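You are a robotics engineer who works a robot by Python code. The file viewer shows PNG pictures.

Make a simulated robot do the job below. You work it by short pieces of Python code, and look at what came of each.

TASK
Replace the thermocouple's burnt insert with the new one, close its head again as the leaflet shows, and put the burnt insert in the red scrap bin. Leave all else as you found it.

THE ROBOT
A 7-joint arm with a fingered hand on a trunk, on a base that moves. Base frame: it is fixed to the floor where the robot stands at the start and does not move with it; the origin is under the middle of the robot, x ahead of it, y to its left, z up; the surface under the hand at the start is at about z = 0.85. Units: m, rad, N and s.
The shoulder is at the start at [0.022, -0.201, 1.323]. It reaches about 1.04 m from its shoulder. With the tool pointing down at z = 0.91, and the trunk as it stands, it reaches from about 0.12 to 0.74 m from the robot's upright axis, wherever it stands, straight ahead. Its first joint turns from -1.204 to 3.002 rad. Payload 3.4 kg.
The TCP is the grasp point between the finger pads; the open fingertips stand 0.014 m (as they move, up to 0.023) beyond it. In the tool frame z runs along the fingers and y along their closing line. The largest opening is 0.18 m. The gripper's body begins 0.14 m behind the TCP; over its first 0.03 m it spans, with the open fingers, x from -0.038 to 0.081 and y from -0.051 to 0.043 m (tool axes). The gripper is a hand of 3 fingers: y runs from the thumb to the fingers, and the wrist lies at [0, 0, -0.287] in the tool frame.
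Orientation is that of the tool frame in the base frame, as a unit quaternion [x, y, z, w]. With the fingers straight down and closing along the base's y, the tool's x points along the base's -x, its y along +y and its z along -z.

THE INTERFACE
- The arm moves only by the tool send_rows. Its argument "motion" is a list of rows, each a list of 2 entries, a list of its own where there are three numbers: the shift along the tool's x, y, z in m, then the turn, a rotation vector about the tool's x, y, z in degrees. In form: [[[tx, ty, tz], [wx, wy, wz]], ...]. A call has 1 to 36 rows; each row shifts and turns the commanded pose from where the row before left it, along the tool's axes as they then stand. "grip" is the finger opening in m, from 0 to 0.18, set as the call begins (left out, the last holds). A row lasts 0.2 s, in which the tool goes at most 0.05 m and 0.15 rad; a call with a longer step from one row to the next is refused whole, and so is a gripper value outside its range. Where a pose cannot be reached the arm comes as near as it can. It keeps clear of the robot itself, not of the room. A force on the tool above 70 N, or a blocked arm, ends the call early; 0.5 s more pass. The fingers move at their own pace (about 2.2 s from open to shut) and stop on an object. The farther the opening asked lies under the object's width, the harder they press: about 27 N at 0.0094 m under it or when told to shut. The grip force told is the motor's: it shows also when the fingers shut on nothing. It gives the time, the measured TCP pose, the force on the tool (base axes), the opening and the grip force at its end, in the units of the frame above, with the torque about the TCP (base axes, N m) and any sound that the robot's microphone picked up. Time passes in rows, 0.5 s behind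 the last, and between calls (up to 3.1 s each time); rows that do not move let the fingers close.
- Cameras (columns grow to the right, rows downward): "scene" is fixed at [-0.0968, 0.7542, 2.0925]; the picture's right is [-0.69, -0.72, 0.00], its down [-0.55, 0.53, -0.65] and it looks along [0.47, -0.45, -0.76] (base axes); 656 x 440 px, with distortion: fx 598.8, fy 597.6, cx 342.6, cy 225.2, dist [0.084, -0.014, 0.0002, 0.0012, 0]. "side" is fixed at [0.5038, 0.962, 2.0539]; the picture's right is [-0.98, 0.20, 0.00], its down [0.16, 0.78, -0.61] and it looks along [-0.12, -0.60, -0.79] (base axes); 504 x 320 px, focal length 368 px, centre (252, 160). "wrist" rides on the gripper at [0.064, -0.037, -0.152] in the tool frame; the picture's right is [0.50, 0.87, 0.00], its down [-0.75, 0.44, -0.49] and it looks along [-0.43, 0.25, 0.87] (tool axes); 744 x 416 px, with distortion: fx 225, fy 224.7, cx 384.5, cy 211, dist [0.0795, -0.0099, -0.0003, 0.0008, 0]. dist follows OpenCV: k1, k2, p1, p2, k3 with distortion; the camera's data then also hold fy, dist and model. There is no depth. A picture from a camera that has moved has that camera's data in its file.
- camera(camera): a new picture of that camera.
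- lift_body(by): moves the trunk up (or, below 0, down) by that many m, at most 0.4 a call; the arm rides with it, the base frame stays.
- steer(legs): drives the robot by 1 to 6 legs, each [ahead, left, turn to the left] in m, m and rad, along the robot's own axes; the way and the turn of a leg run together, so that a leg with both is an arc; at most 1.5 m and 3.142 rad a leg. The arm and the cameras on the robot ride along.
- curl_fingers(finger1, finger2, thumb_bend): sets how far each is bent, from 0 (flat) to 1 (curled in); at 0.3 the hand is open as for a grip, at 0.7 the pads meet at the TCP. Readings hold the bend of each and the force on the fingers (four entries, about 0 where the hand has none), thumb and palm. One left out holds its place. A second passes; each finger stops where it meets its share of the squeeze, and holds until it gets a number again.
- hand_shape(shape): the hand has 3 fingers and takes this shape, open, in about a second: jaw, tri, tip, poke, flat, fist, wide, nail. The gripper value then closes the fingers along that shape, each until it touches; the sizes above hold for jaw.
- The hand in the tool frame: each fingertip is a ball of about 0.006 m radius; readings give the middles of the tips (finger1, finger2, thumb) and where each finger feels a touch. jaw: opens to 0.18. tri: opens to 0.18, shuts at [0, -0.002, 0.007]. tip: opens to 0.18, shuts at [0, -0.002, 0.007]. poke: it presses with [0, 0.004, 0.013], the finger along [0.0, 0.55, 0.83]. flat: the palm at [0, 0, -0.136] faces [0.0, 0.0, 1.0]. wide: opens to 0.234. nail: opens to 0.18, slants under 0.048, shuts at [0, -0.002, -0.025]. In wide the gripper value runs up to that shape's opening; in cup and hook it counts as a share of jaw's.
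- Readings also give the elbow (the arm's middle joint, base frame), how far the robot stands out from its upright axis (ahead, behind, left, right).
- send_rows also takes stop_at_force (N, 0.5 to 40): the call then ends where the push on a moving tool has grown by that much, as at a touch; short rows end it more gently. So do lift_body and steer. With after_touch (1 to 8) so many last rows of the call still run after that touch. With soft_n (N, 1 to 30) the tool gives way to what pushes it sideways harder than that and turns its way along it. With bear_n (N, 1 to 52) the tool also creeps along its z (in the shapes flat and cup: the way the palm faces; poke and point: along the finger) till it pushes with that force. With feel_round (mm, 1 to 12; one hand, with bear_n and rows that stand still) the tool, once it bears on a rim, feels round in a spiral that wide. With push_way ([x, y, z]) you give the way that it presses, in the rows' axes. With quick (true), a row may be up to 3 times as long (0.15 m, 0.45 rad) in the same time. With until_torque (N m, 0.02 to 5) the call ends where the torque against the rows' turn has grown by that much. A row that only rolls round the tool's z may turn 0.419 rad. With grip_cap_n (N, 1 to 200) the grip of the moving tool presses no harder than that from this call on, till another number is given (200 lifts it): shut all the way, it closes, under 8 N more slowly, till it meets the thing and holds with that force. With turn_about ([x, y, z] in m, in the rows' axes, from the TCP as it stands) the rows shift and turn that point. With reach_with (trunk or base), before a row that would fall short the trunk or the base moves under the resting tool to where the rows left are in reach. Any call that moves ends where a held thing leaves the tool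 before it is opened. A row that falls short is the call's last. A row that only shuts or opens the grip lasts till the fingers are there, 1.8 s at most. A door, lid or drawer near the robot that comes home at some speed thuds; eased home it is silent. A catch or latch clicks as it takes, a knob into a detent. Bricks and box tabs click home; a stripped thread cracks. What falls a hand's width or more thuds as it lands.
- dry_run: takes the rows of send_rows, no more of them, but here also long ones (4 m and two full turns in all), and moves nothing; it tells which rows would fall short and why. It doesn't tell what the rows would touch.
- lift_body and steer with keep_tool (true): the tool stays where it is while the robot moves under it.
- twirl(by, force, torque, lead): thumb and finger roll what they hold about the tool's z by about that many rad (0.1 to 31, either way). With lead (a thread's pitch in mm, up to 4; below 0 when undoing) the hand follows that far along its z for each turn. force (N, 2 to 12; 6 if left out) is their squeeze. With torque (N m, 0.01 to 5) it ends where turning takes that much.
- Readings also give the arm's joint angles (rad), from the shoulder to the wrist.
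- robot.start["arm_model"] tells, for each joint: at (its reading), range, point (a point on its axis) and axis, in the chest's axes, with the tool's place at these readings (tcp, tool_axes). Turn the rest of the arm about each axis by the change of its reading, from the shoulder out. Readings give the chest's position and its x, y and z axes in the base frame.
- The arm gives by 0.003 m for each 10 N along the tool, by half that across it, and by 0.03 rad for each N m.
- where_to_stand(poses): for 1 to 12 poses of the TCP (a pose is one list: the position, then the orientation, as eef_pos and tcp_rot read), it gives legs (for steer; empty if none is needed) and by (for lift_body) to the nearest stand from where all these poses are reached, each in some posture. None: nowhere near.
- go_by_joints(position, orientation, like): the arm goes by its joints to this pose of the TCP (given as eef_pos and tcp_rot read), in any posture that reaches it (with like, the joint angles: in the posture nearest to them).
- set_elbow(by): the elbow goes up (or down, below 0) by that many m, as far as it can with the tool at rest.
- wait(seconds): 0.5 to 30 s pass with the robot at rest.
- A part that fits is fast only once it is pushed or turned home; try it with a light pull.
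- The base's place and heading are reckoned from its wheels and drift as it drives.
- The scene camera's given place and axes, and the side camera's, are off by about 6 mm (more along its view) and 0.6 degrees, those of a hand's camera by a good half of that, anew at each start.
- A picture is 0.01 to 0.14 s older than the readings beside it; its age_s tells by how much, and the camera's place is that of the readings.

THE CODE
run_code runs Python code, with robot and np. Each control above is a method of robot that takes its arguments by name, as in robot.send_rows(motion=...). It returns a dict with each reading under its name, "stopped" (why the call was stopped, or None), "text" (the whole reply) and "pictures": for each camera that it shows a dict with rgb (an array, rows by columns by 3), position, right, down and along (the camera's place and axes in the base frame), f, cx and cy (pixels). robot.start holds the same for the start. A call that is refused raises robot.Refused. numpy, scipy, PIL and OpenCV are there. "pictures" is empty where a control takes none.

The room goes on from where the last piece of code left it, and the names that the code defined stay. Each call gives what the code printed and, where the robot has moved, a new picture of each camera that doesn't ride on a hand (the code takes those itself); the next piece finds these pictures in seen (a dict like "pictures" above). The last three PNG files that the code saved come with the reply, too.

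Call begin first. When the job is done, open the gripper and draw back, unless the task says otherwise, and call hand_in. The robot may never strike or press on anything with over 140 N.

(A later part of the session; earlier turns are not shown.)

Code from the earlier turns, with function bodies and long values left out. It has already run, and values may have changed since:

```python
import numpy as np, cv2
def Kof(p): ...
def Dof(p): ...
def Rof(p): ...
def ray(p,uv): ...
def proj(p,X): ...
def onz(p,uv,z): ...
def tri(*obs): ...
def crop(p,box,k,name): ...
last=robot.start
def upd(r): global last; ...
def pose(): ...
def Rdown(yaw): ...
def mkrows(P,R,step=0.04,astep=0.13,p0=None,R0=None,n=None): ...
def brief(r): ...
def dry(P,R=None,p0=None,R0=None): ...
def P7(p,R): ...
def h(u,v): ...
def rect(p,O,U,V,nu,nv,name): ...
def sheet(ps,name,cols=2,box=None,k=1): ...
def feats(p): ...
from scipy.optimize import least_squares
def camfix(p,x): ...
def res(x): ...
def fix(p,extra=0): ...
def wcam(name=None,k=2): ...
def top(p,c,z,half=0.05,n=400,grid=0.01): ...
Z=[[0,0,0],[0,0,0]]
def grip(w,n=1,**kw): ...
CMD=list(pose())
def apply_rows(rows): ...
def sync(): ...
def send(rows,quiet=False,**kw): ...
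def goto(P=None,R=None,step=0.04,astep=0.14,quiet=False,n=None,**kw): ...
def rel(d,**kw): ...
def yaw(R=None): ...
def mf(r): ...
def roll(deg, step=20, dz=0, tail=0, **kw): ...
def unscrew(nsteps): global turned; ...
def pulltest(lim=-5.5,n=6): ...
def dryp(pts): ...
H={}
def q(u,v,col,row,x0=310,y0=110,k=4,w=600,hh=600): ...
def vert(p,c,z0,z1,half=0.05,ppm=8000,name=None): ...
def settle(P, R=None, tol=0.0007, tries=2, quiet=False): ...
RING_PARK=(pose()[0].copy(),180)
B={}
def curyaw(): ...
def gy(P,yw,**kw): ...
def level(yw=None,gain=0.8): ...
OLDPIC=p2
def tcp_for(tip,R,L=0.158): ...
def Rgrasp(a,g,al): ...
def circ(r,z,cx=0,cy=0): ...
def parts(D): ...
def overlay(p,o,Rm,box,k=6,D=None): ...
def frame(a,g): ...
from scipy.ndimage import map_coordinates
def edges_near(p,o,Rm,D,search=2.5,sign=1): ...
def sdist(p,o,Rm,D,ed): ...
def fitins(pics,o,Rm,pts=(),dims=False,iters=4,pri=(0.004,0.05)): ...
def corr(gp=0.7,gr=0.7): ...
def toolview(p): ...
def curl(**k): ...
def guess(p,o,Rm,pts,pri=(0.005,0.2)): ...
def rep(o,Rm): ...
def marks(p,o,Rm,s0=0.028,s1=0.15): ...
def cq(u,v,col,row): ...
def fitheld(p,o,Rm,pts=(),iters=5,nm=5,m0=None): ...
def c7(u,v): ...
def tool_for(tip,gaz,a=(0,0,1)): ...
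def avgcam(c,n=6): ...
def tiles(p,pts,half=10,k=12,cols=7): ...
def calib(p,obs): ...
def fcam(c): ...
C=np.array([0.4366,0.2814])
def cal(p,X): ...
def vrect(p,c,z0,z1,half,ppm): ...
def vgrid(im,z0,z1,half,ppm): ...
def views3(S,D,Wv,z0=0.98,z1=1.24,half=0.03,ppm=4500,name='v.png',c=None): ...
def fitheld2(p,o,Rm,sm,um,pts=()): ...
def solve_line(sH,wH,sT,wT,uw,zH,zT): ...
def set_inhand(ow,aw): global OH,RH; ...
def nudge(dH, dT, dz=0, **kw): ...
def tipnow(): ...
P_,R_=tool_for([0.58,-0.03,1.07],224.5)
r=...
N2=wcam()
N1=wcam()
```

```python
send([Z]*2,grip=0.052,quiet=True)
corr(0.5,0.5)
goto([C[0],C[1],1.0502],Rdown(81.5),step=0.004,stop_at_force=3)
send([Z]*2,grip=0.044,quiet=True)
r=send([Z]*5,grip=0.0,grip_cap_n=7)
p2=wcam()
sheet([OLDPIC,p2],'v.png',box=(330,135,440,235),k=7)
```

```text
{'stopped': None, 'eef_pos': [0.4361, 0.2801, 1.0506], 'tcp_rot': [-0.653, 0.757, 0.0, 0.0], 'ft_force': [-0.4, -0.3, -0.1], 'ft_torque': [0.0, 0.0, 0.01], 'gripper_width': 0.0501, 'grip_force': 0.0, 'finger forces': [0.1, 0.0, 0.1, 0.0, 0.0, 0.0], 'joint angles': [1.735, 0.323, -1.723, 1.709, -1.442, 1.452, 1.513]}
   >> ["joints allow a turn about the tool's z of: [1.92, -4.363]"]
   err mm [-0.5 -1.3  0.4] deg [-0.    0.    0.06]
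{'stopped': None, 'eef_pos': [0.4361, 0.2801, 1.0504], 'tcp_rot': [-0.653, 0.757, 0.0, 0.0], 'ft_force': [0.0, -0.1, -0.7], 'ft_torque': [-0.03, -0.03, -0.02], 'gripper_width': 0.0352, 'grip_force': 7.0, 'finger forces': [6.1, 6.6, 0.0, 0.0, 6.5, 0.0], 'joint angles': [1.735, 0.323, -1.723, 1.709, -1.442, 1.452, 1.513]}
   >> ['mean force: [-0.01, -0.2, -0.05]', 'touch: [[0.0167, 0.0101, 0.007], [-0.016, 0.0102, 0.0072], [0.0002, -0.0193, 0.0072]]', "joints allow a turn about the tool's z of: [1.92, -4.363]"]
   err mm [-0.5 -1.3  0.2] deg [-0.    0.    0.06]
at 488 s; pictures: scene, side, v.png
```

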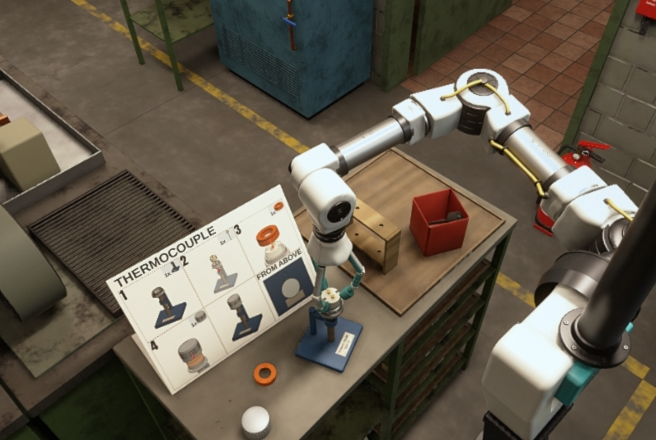

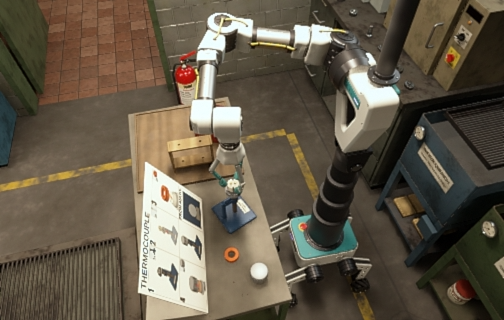

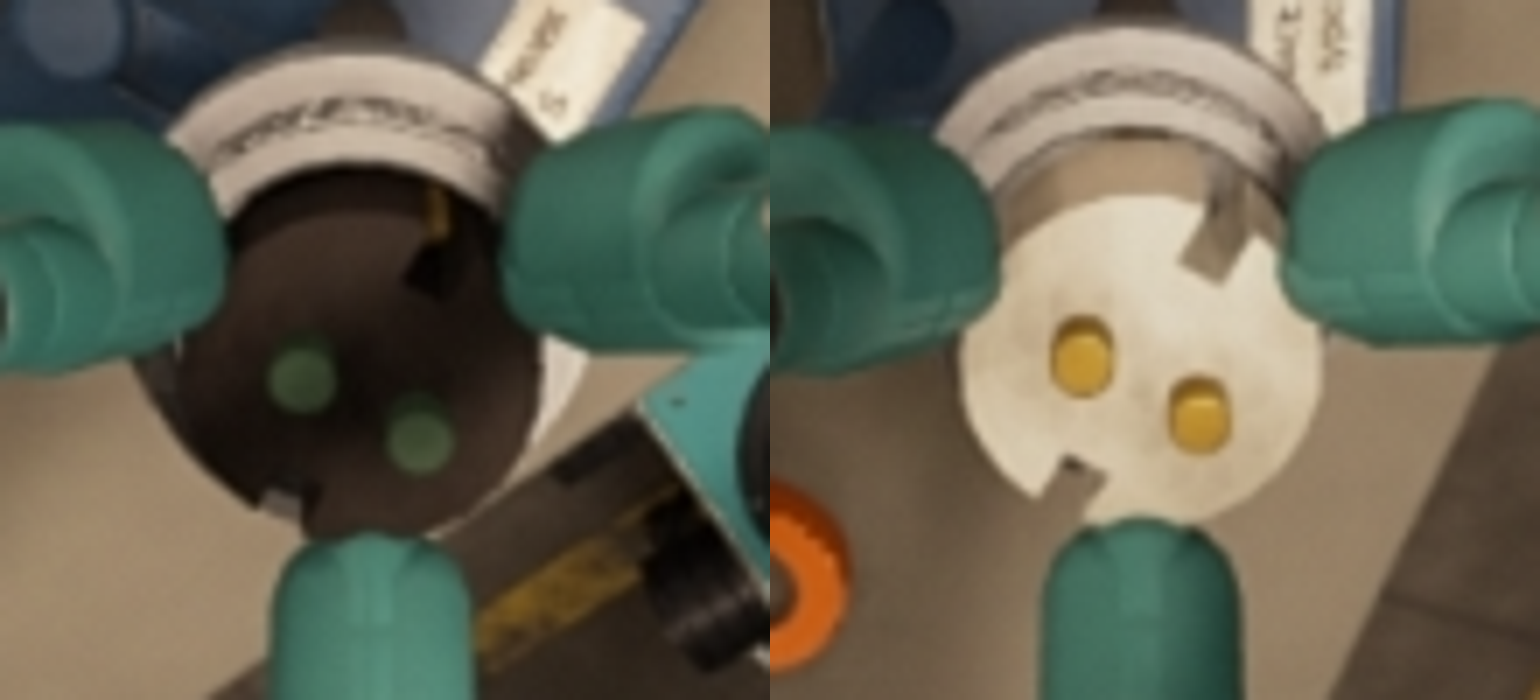

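```python
send([Z]*2,grip=0.0,grip_cap_n=10,quiet=True)
rel([0,0,0.0015],quiet=True)
r=goto([C[0],C[1]+0.0003,CMD[0][2]],Rdown(113.8),astep=0.07)
p3=wcam()
r=rel([0,0,-0.019],step=0.001,stop_at_force=3.5)
r=send([Z]*4)
p4=wcam()
sheet([OLDPIC,p3,p4],'v.png',cols=3,box=(330,135,440,235),k=5)
```

```text
{'stopped': None, 'eef_pos': [0.4357, 0.2804, 1.0522], 'tcp_rot': [0.837, -0.547, -0.002, 0.0], 'ft_force': [-0.2, 0.3, -0.9], 'ft_torque': [-0.01, 0.04, 0.01], 'gripper_width': 0.0356, 'grip_force': 10.3, 'finger forces': [9.4, 8.9, 0.0, 0.0, 9.7, 0.1], 'joint angles': [1.714, 0.325, -1.693, 1.705, -1.454, 1.477, 0.955]}
   >> ['touch: [[0.0172, 0.0078, 0.0072], [-0.016, 0.0094, 0.0077], [0.0, -0.0192, 0.0071]]', "joints allow a turn about the tool's z of: [2.094, -3.84]"]
   err mm [-0.9 -1.3  0.5] deg [ 0.13  0.19 -0.13]
resync [ 0.0017 -0.0002  0.0052] [ 0.0022  0.0034 -0.0023]
{'stopped': "stopped in row 18: the force on the tool changed by as much as was asked; the commanded pose now lies on the row's line, as far along as the tool got", 'eef_pos': [0.4383, 0.2815, 1.0379], 'tcp_rot': [0.837, -0.547, -0.002, 0.0], 'ft_force': [-0.4, 0.5, 0.9], 'ft_torque': [0.01, 0.04, 0.0], 'gripper_width': 0.0361, 'grip_force': 9.7, 'finger forces': [9.2, 9.6, 0.1, 0.0, 9.8, 0.0], 'joint angles': [1.693, 0.325, -1.705, 1.703, -1.475, 1.461, 0.955]}
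   >> ['touch: [[0.0177, 0.0102, 0.0077], [-0.0171, 0.0084, 0.0069], [0.0009, -0.0188, 0.0068]]', "joints allow a turn about the tool's z of: [2.094, -3.84]", "stopped in row 18: the force on the tool changed by as much as was asked; the commanded pose now lies on the row's line, as far along as the tool got"]
   err mm [ 1.7 -0.2  5.2] deg [ 0.13  0.19 -0.13]
{'stopped': None, 'eef_pos': [0.4381, 0.2817, 1.038], 'tcp_rot': [0.837, -0.547, -0.002, 0.0], 'ft_force': [1.4, -0.7, 0.7], 'ft_torque': [-0.03, 0.03, 0.04], 'gripper_width': 0.0359, 'grip_force': 10.0, 'finger forces': [9.3, 8.7, 0.0, 0.0, 9.7, 0.1], 'joint angles': [1.693, 0.323, -1.705, 1.705, -1.477, 1.461, 0.956]}
   >> ['mean force: [-0.16, -0.07, 0.65]', 'touch: [[0.0169, 0.0093, 0.0066], [-0.0171, 0.0083, 0.0077], [0.0002, -0.0195, 0.0071]]', "joints allow a turn about the tool's z of: [2.094, -3.84]"]
   err mm [-0.2  0.2  0.1] deg [0. 0. 0.]
at 496 s; pictures: scene, side, v.png
```

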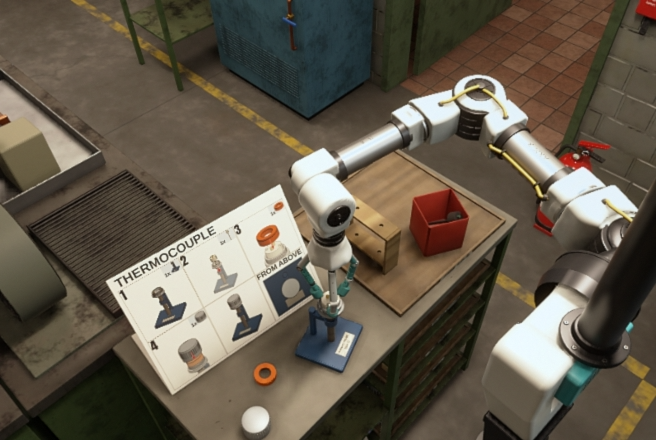

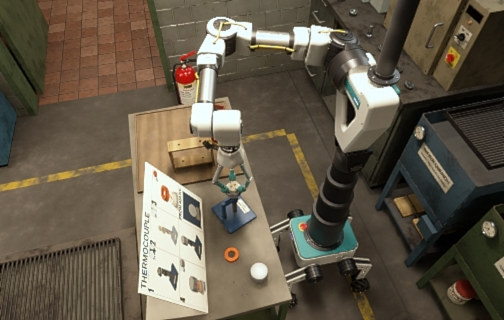

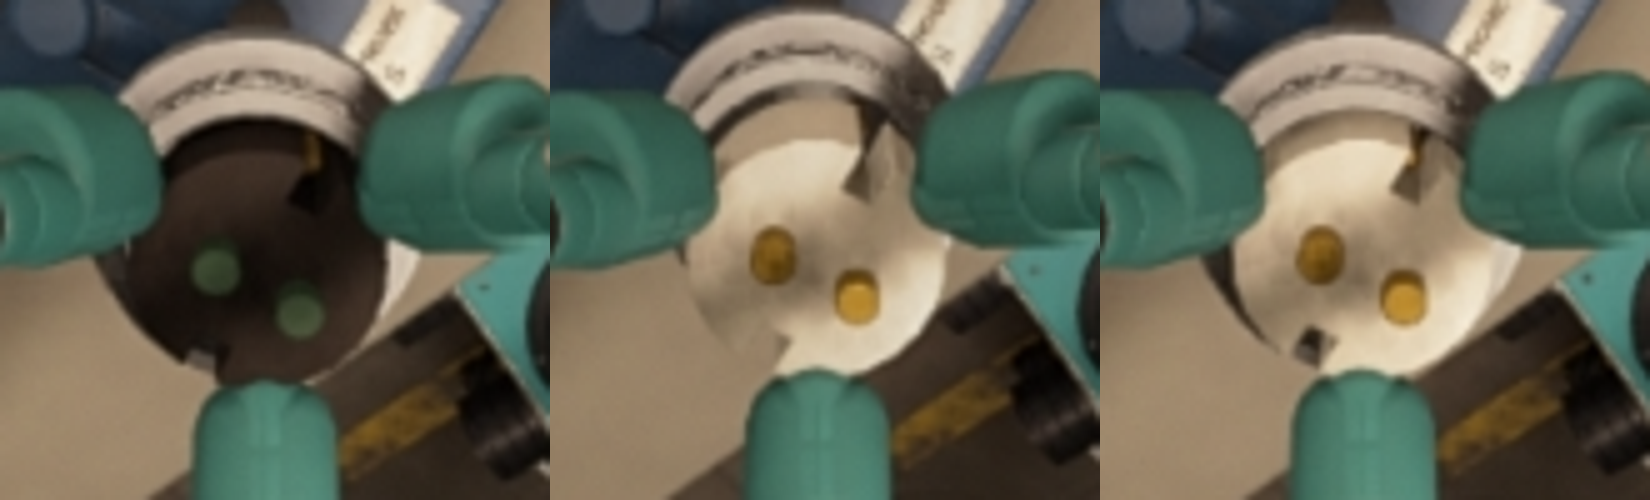

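```python
for i in range(4):
    r=send([[[0,0,0.0006],[0,0,0]]]+[Z]*3,quiet=True); print(r['eef_pos'],mf(r),[l for l in r['text'].split('\n') if 'heard' in l],r['touch'])
    if mf(r)[2]>6: break
rel([0,0,0.0015],quiet=True)
send([Z]*3,grip=0.056,quiet=True)
send([Z]*2,grip=0.09,quiet=True)
corr()
Bn={}
for yw in (180,270):
    gy([C[0],C[1],1.04],yw,quiet=True); Bn[yw]=wcam()
gy([C[0],C[1],1.04],90,quiet=True); Bn[90]=wcam()
sheet([B[180],B[270],Bn[180],Bn[270]],'v.png',cols=2,box=(325,130,445,240),k=6)
```

```text
[0.4382, 0.2816, 1.0378] [-0.6   0.28  1.65] [] [[0.0165, 0.0089, 0.0074], [-0.0171, 0.0085, 0.0064], [0.0004, -0.0198, 0.0077]]
[0.4382, 0.2816, 1.0377] [-1.24  0.89  1.98] [] [[0.0164, 0.0089, 0.0069], [-0.0171, 0.0087, 0.0061], [-0.0002, -0.0191, 0.0076]]
[0.4382, 0.2815, 1.0375] [-1.05  0.68  3.92] [] [[0.0167, 0.009, 0.0057], [-0.0172, 0.0087, 0.0074], [0.0005, -0.0199, 0.007]]
[0.4382, 0.2815, 1.0375] [-0.94  1.15  4.14] [] [[0.0173, 0.0088, 0.0053], [-0.0167, 0.0092, 0.0076], [0.0001, -0.0196, 0.0073]]
at 515 s; pictures: scene, side, v.png
```

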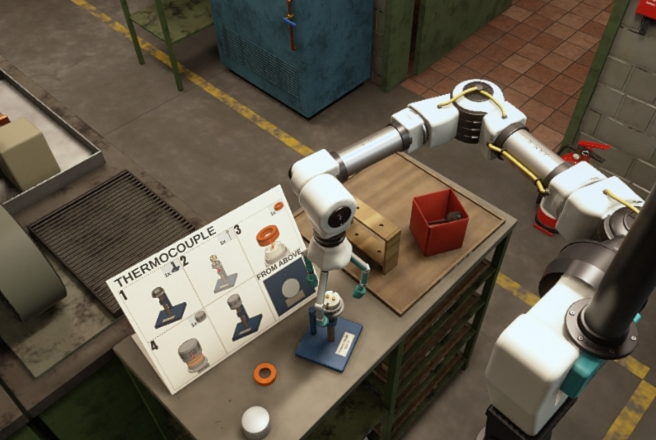

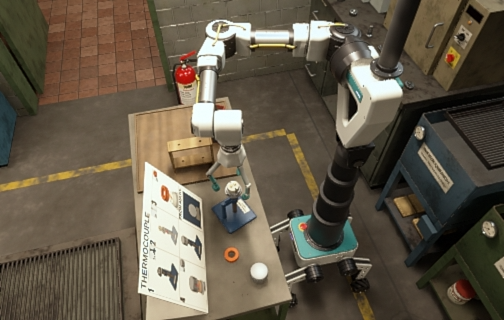

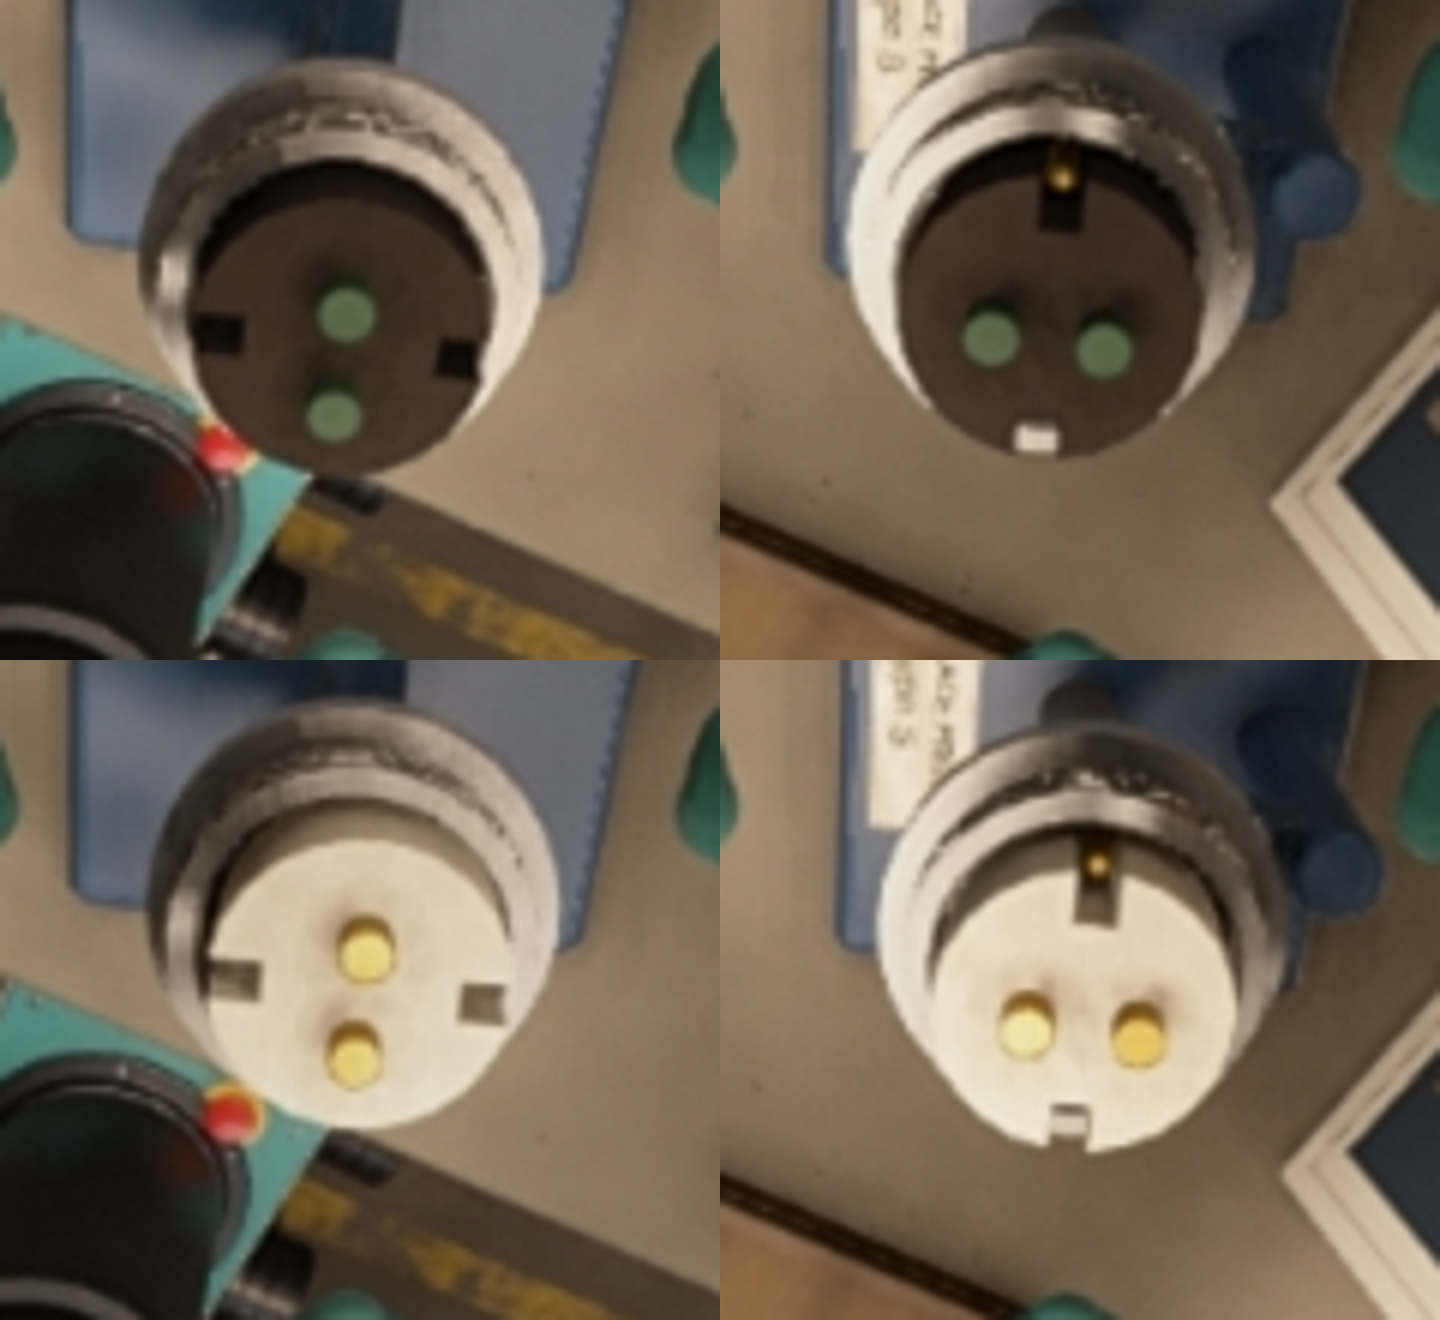

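```python
def c6(u,v,col,row): return q(u,v,col,row,325,130,6,720,660)
print(tri((Bn[180],c6(367,955,0,1)),(Bn[270],c6(1140,1040,1,1))),tri((Bn[180],c6(355,1061,0,1)),(Bn[270],c6(1027,1030,1,1))))
print(tri((B[180],c6(346,314,0,0)),(B[270],c6(1105,351,1,0))),tri((B[180],c6(334,415,0,0)),(B[270],c6(991,340,1,0))))
gy([C[0],C[1],1.065],114,quiet=True)
send([Z]*3,grip=0.021,quiet=True); print(last['fingertips'])
corr(0.5,0.5)
goto([C[0],C[1],1.056],Rdown(114),quiet=True)
p5=wcam()
r=goto([C[0],C[1],1.043],step=0.001,stop_at_force=3)
r=send([Z]*4)
p6=wcam()
sheet([p5,p6],'v.png',cols=2,box=(330,135,440,235),k=6)
```

```text
(array([0.4437, 0.2832, 1.0391]), [0.0006, 0.0006]) (array([0.4308, 0.2773, 1.0391]), [0.0005, 0.0005])
(array([0.4439, 0.283 , 1.0389]), [0.0004, 0.0004]) (array([0.431 , 0.2771, 1.0385]), [0.0005, 0.0005])
[[0.0131, 0.0091, 0.0068], [-0.0138, 0.0082, 0.0068], [0.0001, -0.0173, 0.0076]]
resync [-0.0002 -0.0009  0.0043] [-0.      0.      0.0014]
{'stopped': "stopped in row 13: the force on the tool changed by as much as was asked; the commanded pose now lies on the row's line, as far along as the tool got", 'eef_pos': [0.4364, 0.2805, 1.0473], 'tcp_rot': [0.839, -0.544, 0.0, 0.0], 'ft_force': [0.5, 0.6, -0.7], 'ft_torque': [0.01, -0.01, -0.02], 'gripper_width': 0.022, 'grip_force': 0.1, 'finger forces': [0.2, 0.0, 0.0, 0.1, 0.6, 0.1], 'joint angles': [1.595, 0.328, -1.63, 1.707, -1.564, 1.517, 0.955]}
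   >> ['touch: [-, -, [0.0001, -0.0118, 0.0084]]', "joints allow a turn about the tool's z of: [1.92, -3.84]", "stopped in row 13: the force on the tool changed by as much as was asked; the commanded pose now lies on the row's line, as far along as the tool got"]
   err mm [-0.2 -0.9  4.3] deg [-0.    0.    0.08]
{'stopped': None, 'eef_pos': [0.4361, 0.281, 1.0476], 'tcp_rot': [0.839, -0.544, 0.0, 0.0], 'ft_force': [1.5, 1.0, 0.3], 'ft_torque': [0.03, -0.04, 0.0], 'gripper_width': 0.0188, 'grip_force': 0.0, 'finger forces': [0.1, 0.0, 0.0, 0.1, 0.8, 0.1], 'joint angles': [1.595, 0.328, -1.63, 1.707, -1.564, 1.517, 0.955]}
   >> ['mean force: [0.42, 0.09, 0.41]', 'touch: [-, -, [0.0001, -0.0153, 0.0121]]', "joints allow a turn about the tool's z of: [1.92, -3.84]"]
   err mm [-0.3  0.5  0.3] deg [0. 0. 0.]
at 522 s; pictures: scene, side, v.png
```

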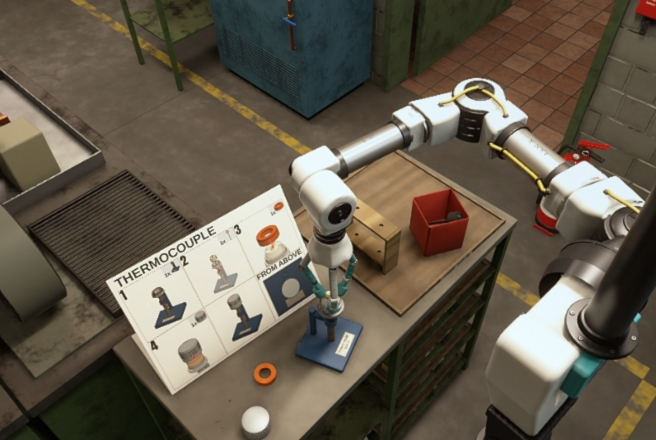

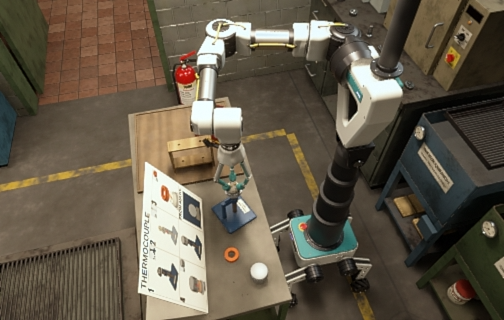

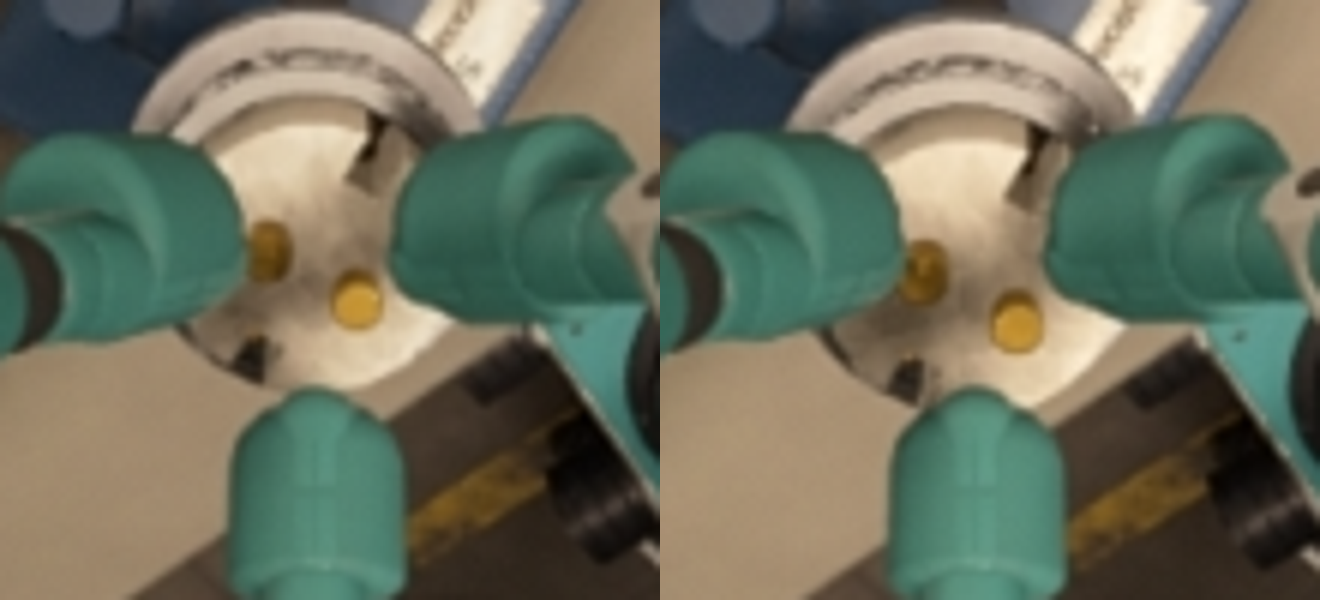

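```python
def heard(r): return [l for l in r['text'].split('\n') if 'heard' in l]
for i in range(7):
    r=send([[[0,0,0.001],[0,0,0]]]+[Z]*3,quiet=True); print(r['eef_pos'],mf(r),heard(r),r['finger forces'])
    if mf(r)[2]>11: break
rel([0,0,0.03],step=0.005,quiet=True)
corr(0.5,0.5)
gy([C[0],C[1],1.10],180,quiet=True,grip=0.068)
gy([RING_PARK[0][0],RING_PARK[0][1],1.09],180,quiet=True)
gy([RING_PARK[0][0],RING_PARK[0][1],0.90],180,step=0.03); Q1=wcam()
sheet([top(Q1,RING_PARK[0],0.864,half=0.04,n=640)],'t.png',cols=1)
```

```text
[0.4367, 0.2807, 1.0471] [-0.1   0.13  1.25] [] [0.3, 0.7, 0.1, 0.0, 0.5, 0.0]
[0.4365, 0.2808, 1.0469] [ 0.49 -0.61  3.66] [] [4.1, 0.7, 0.0, 0.1, 0.6, 0.0]
[0.4366, 0.2807, 1.0473] [0.1  0.31 6.7 ] [] [2.9, 4.3, 0.0, 0.0, 0.2, 0.1]
[0.4369, 0.2806, 1.0469] [-1.03  0.06  8.45] [] [1.2, 1.5, 0.1, 0.0, 5.9, 0.0]
[0.4366, 0.2807, 1.0469] [-0.03  0.    8.02] [] [3.2, 5.0, 0.0, 0.1, 0.7, 0.1]
[0.4366, 0.2807, 1.0469] [-0.14  0.21 11.  ] [] [4.2, 5.9, 0.0, 0.0, 1.2, 0.0]
[0.436, 0.2801, 1.0454] [ 0.61 -1.58 15.01] [] [4.9, 5.2, 0.0, 0.0, 5.4, 0.1]
{'stopped': None, 'eef_pos': [0.475, 0.4434, 0.9018], 'tcp_rot': [1.0, 0.0, 0.001, 0.0], 'ft_force': [-0.2, -0.9, -0.7], 'ft_torque': [0.02, -0.02, 0.02], 'gripper_width': 0.0675, 'grip_force': 0.1, 'finger forces': [0.1, 0.0, 0.0, 0.1, 0.0, 0.0], 'joint angles': [1.391, -0.129, -1.731, 1.091, -1.679, 1.367, -0.325]}
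   >> ["joints allow a turn about the tool's z of: [3.316, -2.618]"]
   err mm [ 0.2 -2.2  1.8] deg [-0.   -0.11  0.  ]
at 538 s; pictures: scene, side, t.png
```

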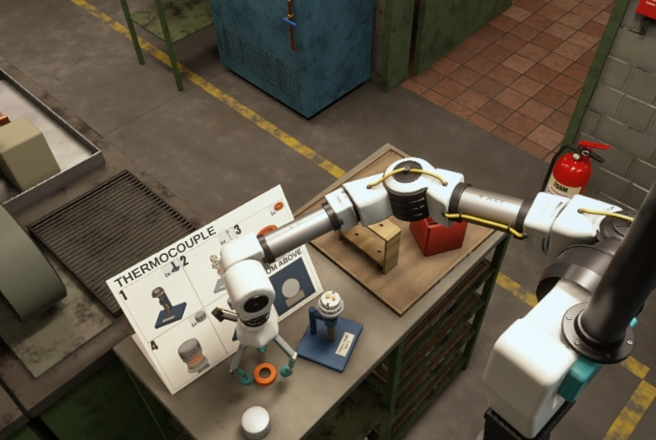

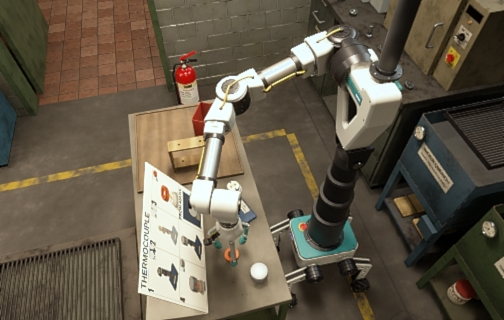

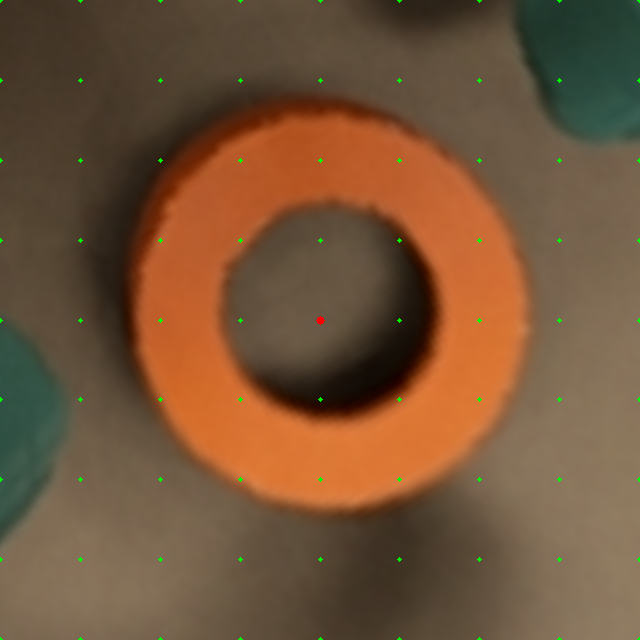

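```python
corr(0.6,0.6)
goto([0.4757,0.4447,0.8675],Rdown(180),step=0.005,stop_at_force=4)
send([Z]*2,grip=0.056,quiet=True)
r=send([Z]*5,grip=0.0,grip_cap_n=9)
zr=r['eef_pos'][2]
r=rel([0,0,0.03],step=0.006)
q1=wcam()
gy([0.475,0.445,1.10],180,quiet=True)
gy([C[0],C[1],1.09],180,quiet=True)
corr(0.6,0.6)
gy([C[0],C[1],1.062],180,step=0.01)
q2=wcam()
sheet([q1,q2],'v.png',cols=2,box=(320,125,450,240),k=6)
```

```text
{'stopped': None, 'eef_pos': [0.4759, 0.444, 0.8661], 'tcp_rot': [1.0, 0.0, 0.001, 0.0], 'ft_force': [1.0, 0.1, -0.5], 'ft_torque': [0.0, -0.01, -0.01], 'gripper_width': 0.0675, 'grip_force': 0.0, 'finger forces': [0.0, 0.1, 0.0, 0.0, 0.0, 0.0], 'joint angles': [1.34, -0.148, -1.758, 1.035, -1.703, 1.323, -0.347]}
   >> ["joints allow a turn about the tool's z of: [3.316, -2.618]"]
   err mm [ 0.2 -0.7 -1.4] deg [-0.   -0.11  0.  ]
{'stopped': None, 'eef_pos': [0.4761, 0.4438, 0.866], 'tcp_rot': [1.0, 0.0, 0.001, 0.0], 'ft_force': [-0.6, 0.8, -0.9], 'ft_torque': [0.01, 0.05, 0.0], 'gripper_width': 0.0454, 'grip_force': 8.9, 'finger forces': [7.9, 8.5, 0.0, 0.0, 8.6, 0.0], 'joint angles': [1.342, -0.148, -1.758, 1.035, -1.703, 1.323, -0.347]}
   >> ['mean force: [0.05, 0.08, 0.03]', 'touch: [[0.0205, 0.0134, 0.0072], [-0.0215, 0.0126, 0.0069], [-0.0004, -0.0235, 0.0065]]', "joints allow a turn about the tool's z of: [3.316, -2.618]"]
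   err mm [ 0.4 -0.9 -1.5] deg [-0.   -0.11  0.  ]
{'stopped': None, 'eef_pos': [0.4761, 0.4442, 0.897], 'tcp_rot': [1.0, 0.0, 0.002, 0.0], 'ft_force': [-1.4, -0.4, 0.6], 'ft_torque': [-0.02, 0.02, 0.03], 'gripper_width': 0.0455, 'grip_force': 8.9, 'finger forces': [8.0, 8.5, 0.0, 0.1, 8.6, 0.0], 'joint angles': [1.384, -0.138, -1.735, 1.075, -1.681, 1.36, -0.33]}
   >> ['touch: [[0.0215, 0.0131, 0.007], [-0.0218, 0.0129, 0.0075], [0.0002, -0.0224, 0.0058]]', "joints allow a turn about the tool's z of: [3.316, -2.618]"]
   err mm [ 0.4 -0.5 -0.5] deg [-0.   -0.23  0.  ]
{'stopped': None, 'eef_pos': [0.4356, 0.2814, 1.0622], 'tcp_rot': [1.0, 0.0, 0.0, 0.001], 'ft_force': [-0.1, -0.5, 0.1], 'ft_torque': [-0.02, -0.02, 0.01], 'gripper_width': 0.0446, 'grip_force': 9.1, 'finger forces': [8.3, 8.6, 0.0, 0.0, 7.7, 0.1], 'joint angles': [1.63, 0.325, -1.559, 1.702, -1.522, 1.597, -0.194]}
   >> ['touch: [[0.021, 0.0131, 0.0072], [-0.0216, 0.0132, 0.0073], [-0.0001, -0.0226, 0.007]]', "joints allow a turn about the tool's z of: [3.142, -2.793]"]
   err mm [-1.   0.   0.2] deg [-0.11  0.    0.  ]
at 549 s; pictures: scene, side, v.png
```

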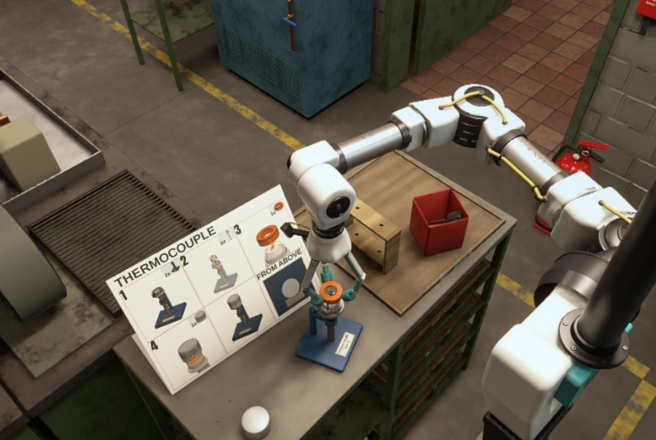

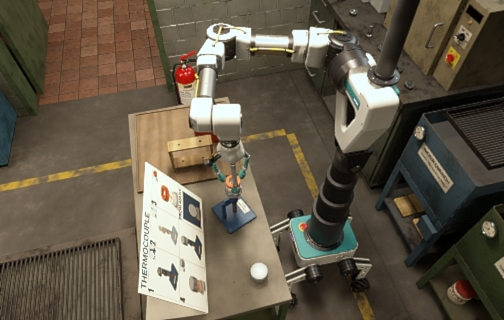

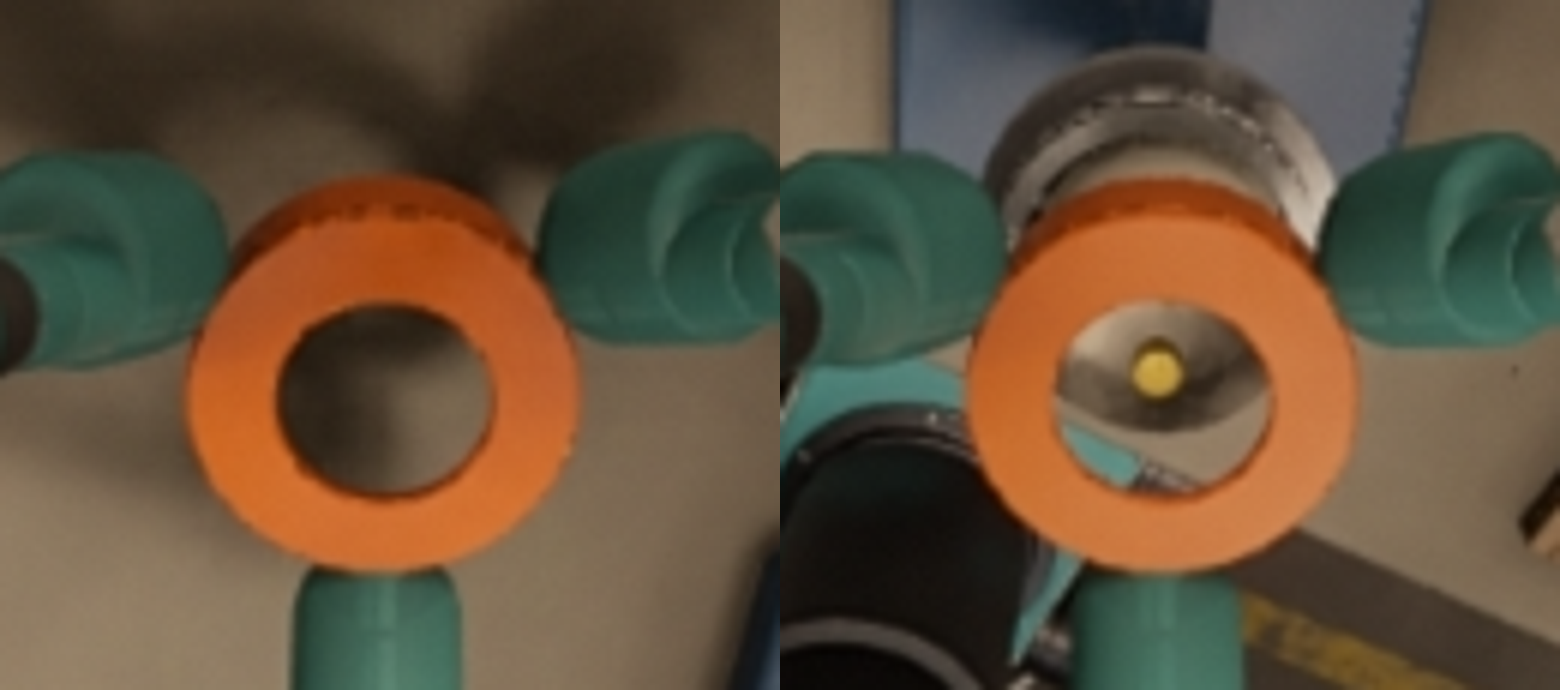

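```python
def circfit(p,z,uvs,r=None):
    X=np.array([onz(p,uv,z)[:2] for uv in uvs])
    s=least_squares(lambda x:np.linalg.norm(X-x[:2],axis=1)-(x[2] if r is None else r),np.r_[X.mean(0),0.02]); return s.x,np.round(s.fun*1000,2)
def c6(u,v): return q(u,v,1,0,320,125,6,780,690)
ztop=last['eef_pos'][2]-(zr-0.864)
print('ring outer',circfit(q2,ztop,[c6(*a) for a in [(968,400),(1359,400),(1162,573),(1025,520),(1300,522),(1162,218)]]))
print('ring inner',circfit(q2,ztop,[c6(*a) for a in [(1055,395),(1275,395),(1163,300),(1163,495)]]))
print('terminal',onz(q2,c6(1157,375),1.0392)[:2]+0.007*np.array([np.cos(np.radians(24)),np.sin(np.radians(24))]))
print('insert far edge',onz(q2,c6(1160,432),1.0335)[:2]+0.019*np.array([np.cos(np.radians(30)),np.sin(np.radians(30))]))
print('tcp',last['eef_pos'])
```

```text
ring outer (array([0.4357, 0.2793, 0.0243]), array([ 0.08,  0.04,  0.  , -0.06, -0.01, -0.05]))
ring inner (array([0.4366, 0.2797, 0.0135]), array([ 0.2 ,  0.19, -0.2 , -0.18]))
terminal [0.4376 0.2806]
insert far edge [0.4378 0.281 ]
tcp [0.4356, 0.2814, 1.0622]
at 549 s; pictures: none, as the robot has not moved
```

```python
rel([0.0018,0.0012,-0.006],step=0.003)
r=rel([0,0,-0.021],step=0.001,stop_at_force=3)
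r=send([Z]*4)
q3=wcam()
sheet([q3],'v.png',cols=1,box=(320,125,450,240),k=6)
```

```text
{'stopped': None, 'eef_pos': [0.4386, 0.2833, 1.0585], 'tcp_rot': [1.0, 0.0, 0.0, 0.001], 'ft_force': [-0.3, 0.3, -1.5], 'ft_torque': [-0.01, 0.01, 0.03], 'gripper_width': 0.0446, 'grip_force': 8.3, 'finger forces': [8.4, 8.5, 0.1, 0.1, 7.8, 0.1], 'joint angles': [1.623, 0.321, -1.564, 1.691, -1.531, 1.592, -0.199]}
   >> ['touch: [[0.0211, 0.013, 0.0071], [-0.0224, 0.0131, 0.0073], [-0.0002, -0.023, 0.0072]]', "joints allow a turn about the tool's z of: [3.142, -2.793]"]
   err mm [0.2 0.7 2.5] deg [-0.11  0.    0.  ]
{'stopped': None, 'eef_pos': [0.4378, 0.2841, 1.0371], 'tcp_rot': [1.0, 0.0, 0.0, 0.001], 'ft_force': [-1.1, -0.6, 0.8], 'ft_torque': [0.01, 0.01, 0.01], 'gripper_width': 0.0446, 'grip_force': 8.9, 'finger forces': [8.7, 8.5, 0.1, 0.1, 7.7, 0.0], 'joint angles': [1.595, 0.319, -1.583, 1.695, -1.56, 1.567, -0.195]}
   >> ['touch: [[0.0214, 0.0127, 0.0073], [-0.0208, 0.0131, 0.0066], [-0.0005, -0.023, 0.0064]]', "joints allow a turn about the tool's z of: [3.142, -2.793]"]
   err mm [-0.6  1.5  2.1] deg [-0.11  0.    0.  ]
{'stopped': None, 'eef_pos': [0.4381, 0.2838, 1.0372], 'tcp_rot': [1.0, 0.0, 0.0, 0.0], 'ft_force': [-0.1, -0.3, 0.5], 'ft_torque': [-0.03, -0.02, -0.03], 'gripper_width': 0.0446, 'grip_force': 8.8, 'finger forces': [8.5, 8.5, 0.0, 0.0, 7.8, 0.0], 'joint angles': [1.595, 0.321, -1.583, 1.695, -1.56, 1.567, -0.197]}
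   >> ['mean force: [0.15, 0.18, 0.33]', 'touch: [[0.0213, 0.0133, 0.0075], [-0.0211, 0.0131, 0.0068], [-0.0007, -0.0231, 0.0071]]', "joints allow a turn about the tool's z of: [3.142, -2.793]"]
   err mm [-0.3  1.2  2.2] deg [-0.  0.  0.]
at 555 s; pictures: scene, side, v.png
```

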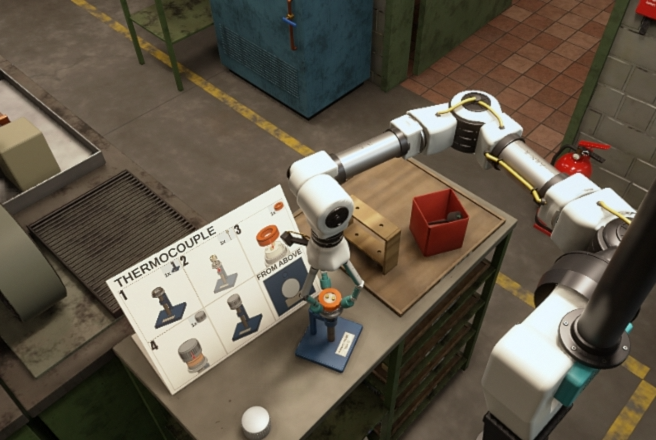

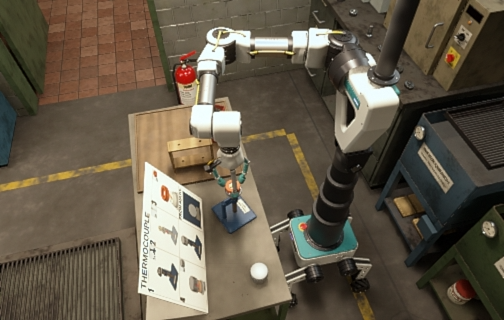

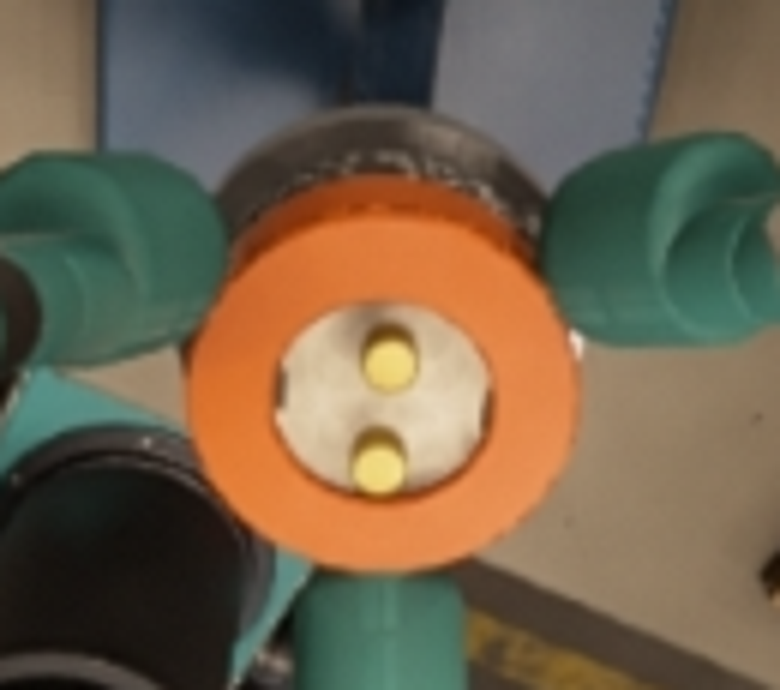

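```python
send([Z]*2,grip=0.0,grip_cap_n=14,quiet=True)
for i in range(9):
    r=send([[[0,0,0.0007],[0,0,0]]]+[Z]*3,quiet=True); print(r['eef_pos'],mf(r),heard(r),r['touch'])
    if mf(r)[2]>9: break
q4=wcam()
sheet([q3,q4],'v.png',cols=2,box=(320,125,450,240),k=6)
```

```text
[0.438, 0.2839, 1.0371] [ 0.15  0.19 -0.57] [] [[0.0219, 0.0131, 0.0071], [-0.0216, 0.0129, 0.006], [0.0004, -0.0224, 0.0067]]
[0.4382, 0.2838, 1.0368] [-0.46  0.42  1.74] [] [[0.0213, 0.0139, 0.0066], [-0.0221, 0.0127, 0.0075], [0.0003, -0.0223, 0.006]]
[0.4394, 0.2824, 1.0372] [-0.4   0.51  2.04] [] [[0.0214, 0.0123, 0.007], [-0.0209, 0.0122, 0.0071], [0.0005, -0.0236, 0.0058]]
[0.4379, 0.2835, 1.0362] [-1.27  0.42  4.53] ['heard: snap'] [[0.0198, 0.013, 0.0063], [-0.0223, 0.013, 0.0074], [-0.0005, -0.0228, 0.0063]]
[0.4378, 0.2835, 1.036] [-1.13  0.48  6.61] [] [[0.0205, 0.013, 0.0072], [-0.0229, 0.0122, 0.0071], [0.0005, -0.0232, 0.0061]]
[0.4378, 0.2835, 1.0358] [-1.04  0.79  8.3 ] [] [[0.02, 0.0132, 0.0066], [-0.0224, 0.0129, 0.0071], [0.0001, -0.023, 0.0061]]
[0.4378, 0.2835, 1.0358] [-0.96  0.48  8.22] [] [[0.02, 0.013, 0.0072], [-0.0221, 0.0128, 0.0078], [-0.0002, -0.0229, 0.0056]]
[0.4378, 0.2835, 1.0358] [-0.62  0.26  8.54] [] [[0.0202, 0.0132, 0.0065], [-0.021, 0.0136, 0.0072], [0.0001, -0.0235, 0.0054]]
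[0.4381, 0.2821, 1.0358] [-0.64  0.15 10.92] [] [[0.0202, 0.0128, 0.0062], [-0.0216, 0.0122, 0.0073], [0.0006, -0.0229, 0.006]]
at 565 s; pictures: scene, side, v.png
```

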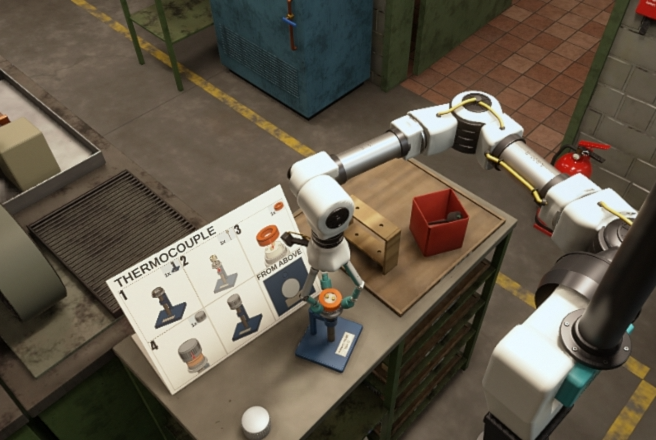

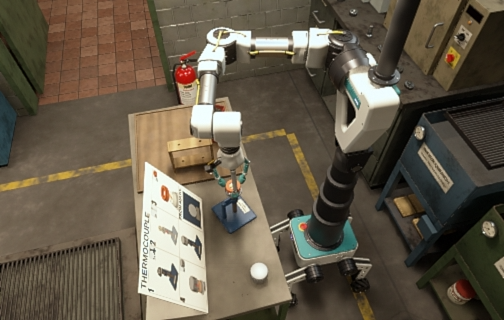

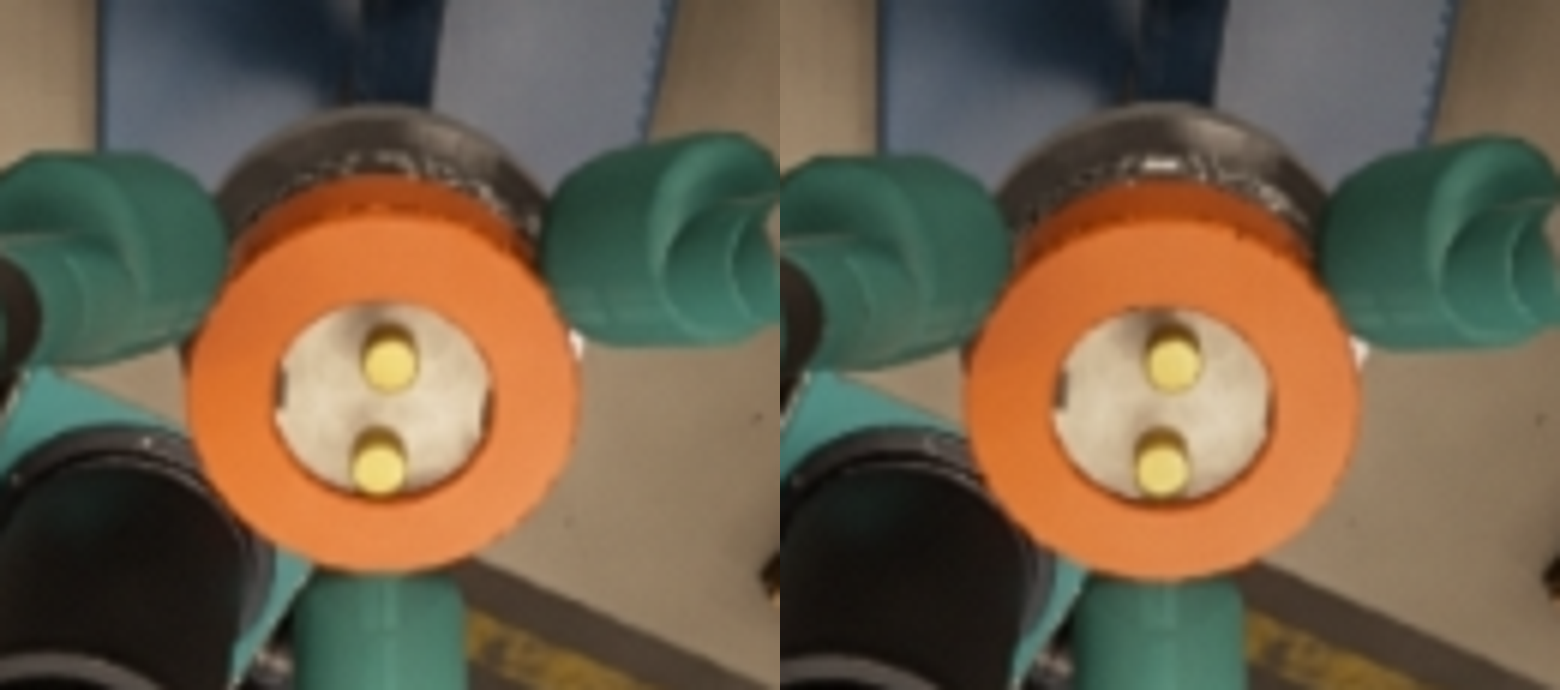

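```python
r=rel([0,0,0.0025],quiet=True); r=send([Z]*3,quiet=True); print(mf(r),heard(r))
r=send([Z]*3,grip=0.07,quiet=True); print(heard(r))
sync()
Hn={}
gy([C[0],C[1],1.065],180,quiet=True,grip=0.1); Hn[180]=wcam()
for yw in (90,0):
    gy([C[0],C[1],1.065],yw,quiet=True); Hn[yw]=wcam()
gy([C[0],C[1],1.065],270,quiet=True); Hn[270]=wcam()
def ringmask(p):
    im=p['rgb'].astype(float); m=((im[...,0]-im[...,2])>70)&(im[...,0]>1.35*im[...,1]); return m
def holecentre(p,z=1.036):
    im=rect(p,np.array([C[0]+0.02,C[1]+0.02,z]),np.array([0,-0.04,0]),np.array([-0.04,0,0]),401,401,None).astype(float)
    o=(im[...,0]-im[...,1])/(im[...,0]+im[...,1]+1); pts=[]
    for an in np.linspace(0,2*np.pi,72,endpoint=False):
        rr=np.arange(110,165); v=map_coordinates(o,[200+rr*np.sin(an),200+rr*np.cos(an)],order=1); g=np.gradient(cv2.GaussianBlur(v[None],(0,0),3)[0]); k=np.argmax(g)
        pts.append([200+rr[k]*np.cos(an),200+rr[k]*np.sin(an)])
    pts=np.array(pts); s=least_squares(lambda x:np.linalg.norm(pts-x[:2],axis=1)-x[2],[200,200,135],loss='cauchy',f_scale=2)
    return np.array([C[0]-(s.x[1]-200)*1e-4,C[1]-(s.x[0]-200)*1e-4,s.x[2]*1e-4])
for name,HH in (('before',H),('now',Hn)):
    cs=np.array([holecentre(p) for p in HH.values()]); print(name,cs,cs.mean(0), tri(*[(p,proj(p,[c[0],c[1],1.036])[0]) for p,c in zip(HH.values(),cs)]))
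sheet([H[180],H[90],H[0],Hn[180],Hn[90],Hn[0]],'v.png',cols=3,box=(325,115,445,225),k=5)
```

```text
[-0.94  0.01  6.97] []
[]
before [[0.4374 0.2819 0.0117]
 [0.4368 0.281  0.0119]
 [0.4361 0.2811 0.0118]
 [0.437  0.2815 0.0118]] [0.4368 0.2814 0.0118] (array([0.4369, 0.2814, 1.0362]), [0.0008, 0.0003, 0.0008, 0.0001])
now [[0.4364 0.2808 0.0133]
 [0.438  0.2811 0.0134]
 [0.4364 0.2815 0.0133]
 [0.4376 0.281  0.0132]] [0.4371 0.2811 0.0133] (array([0.4371, 0.2812, 1.0362]), [0.0007, 0.0009, 0.0008, 0.0005])
at 583 s; pictures: scene, side, v.png
```

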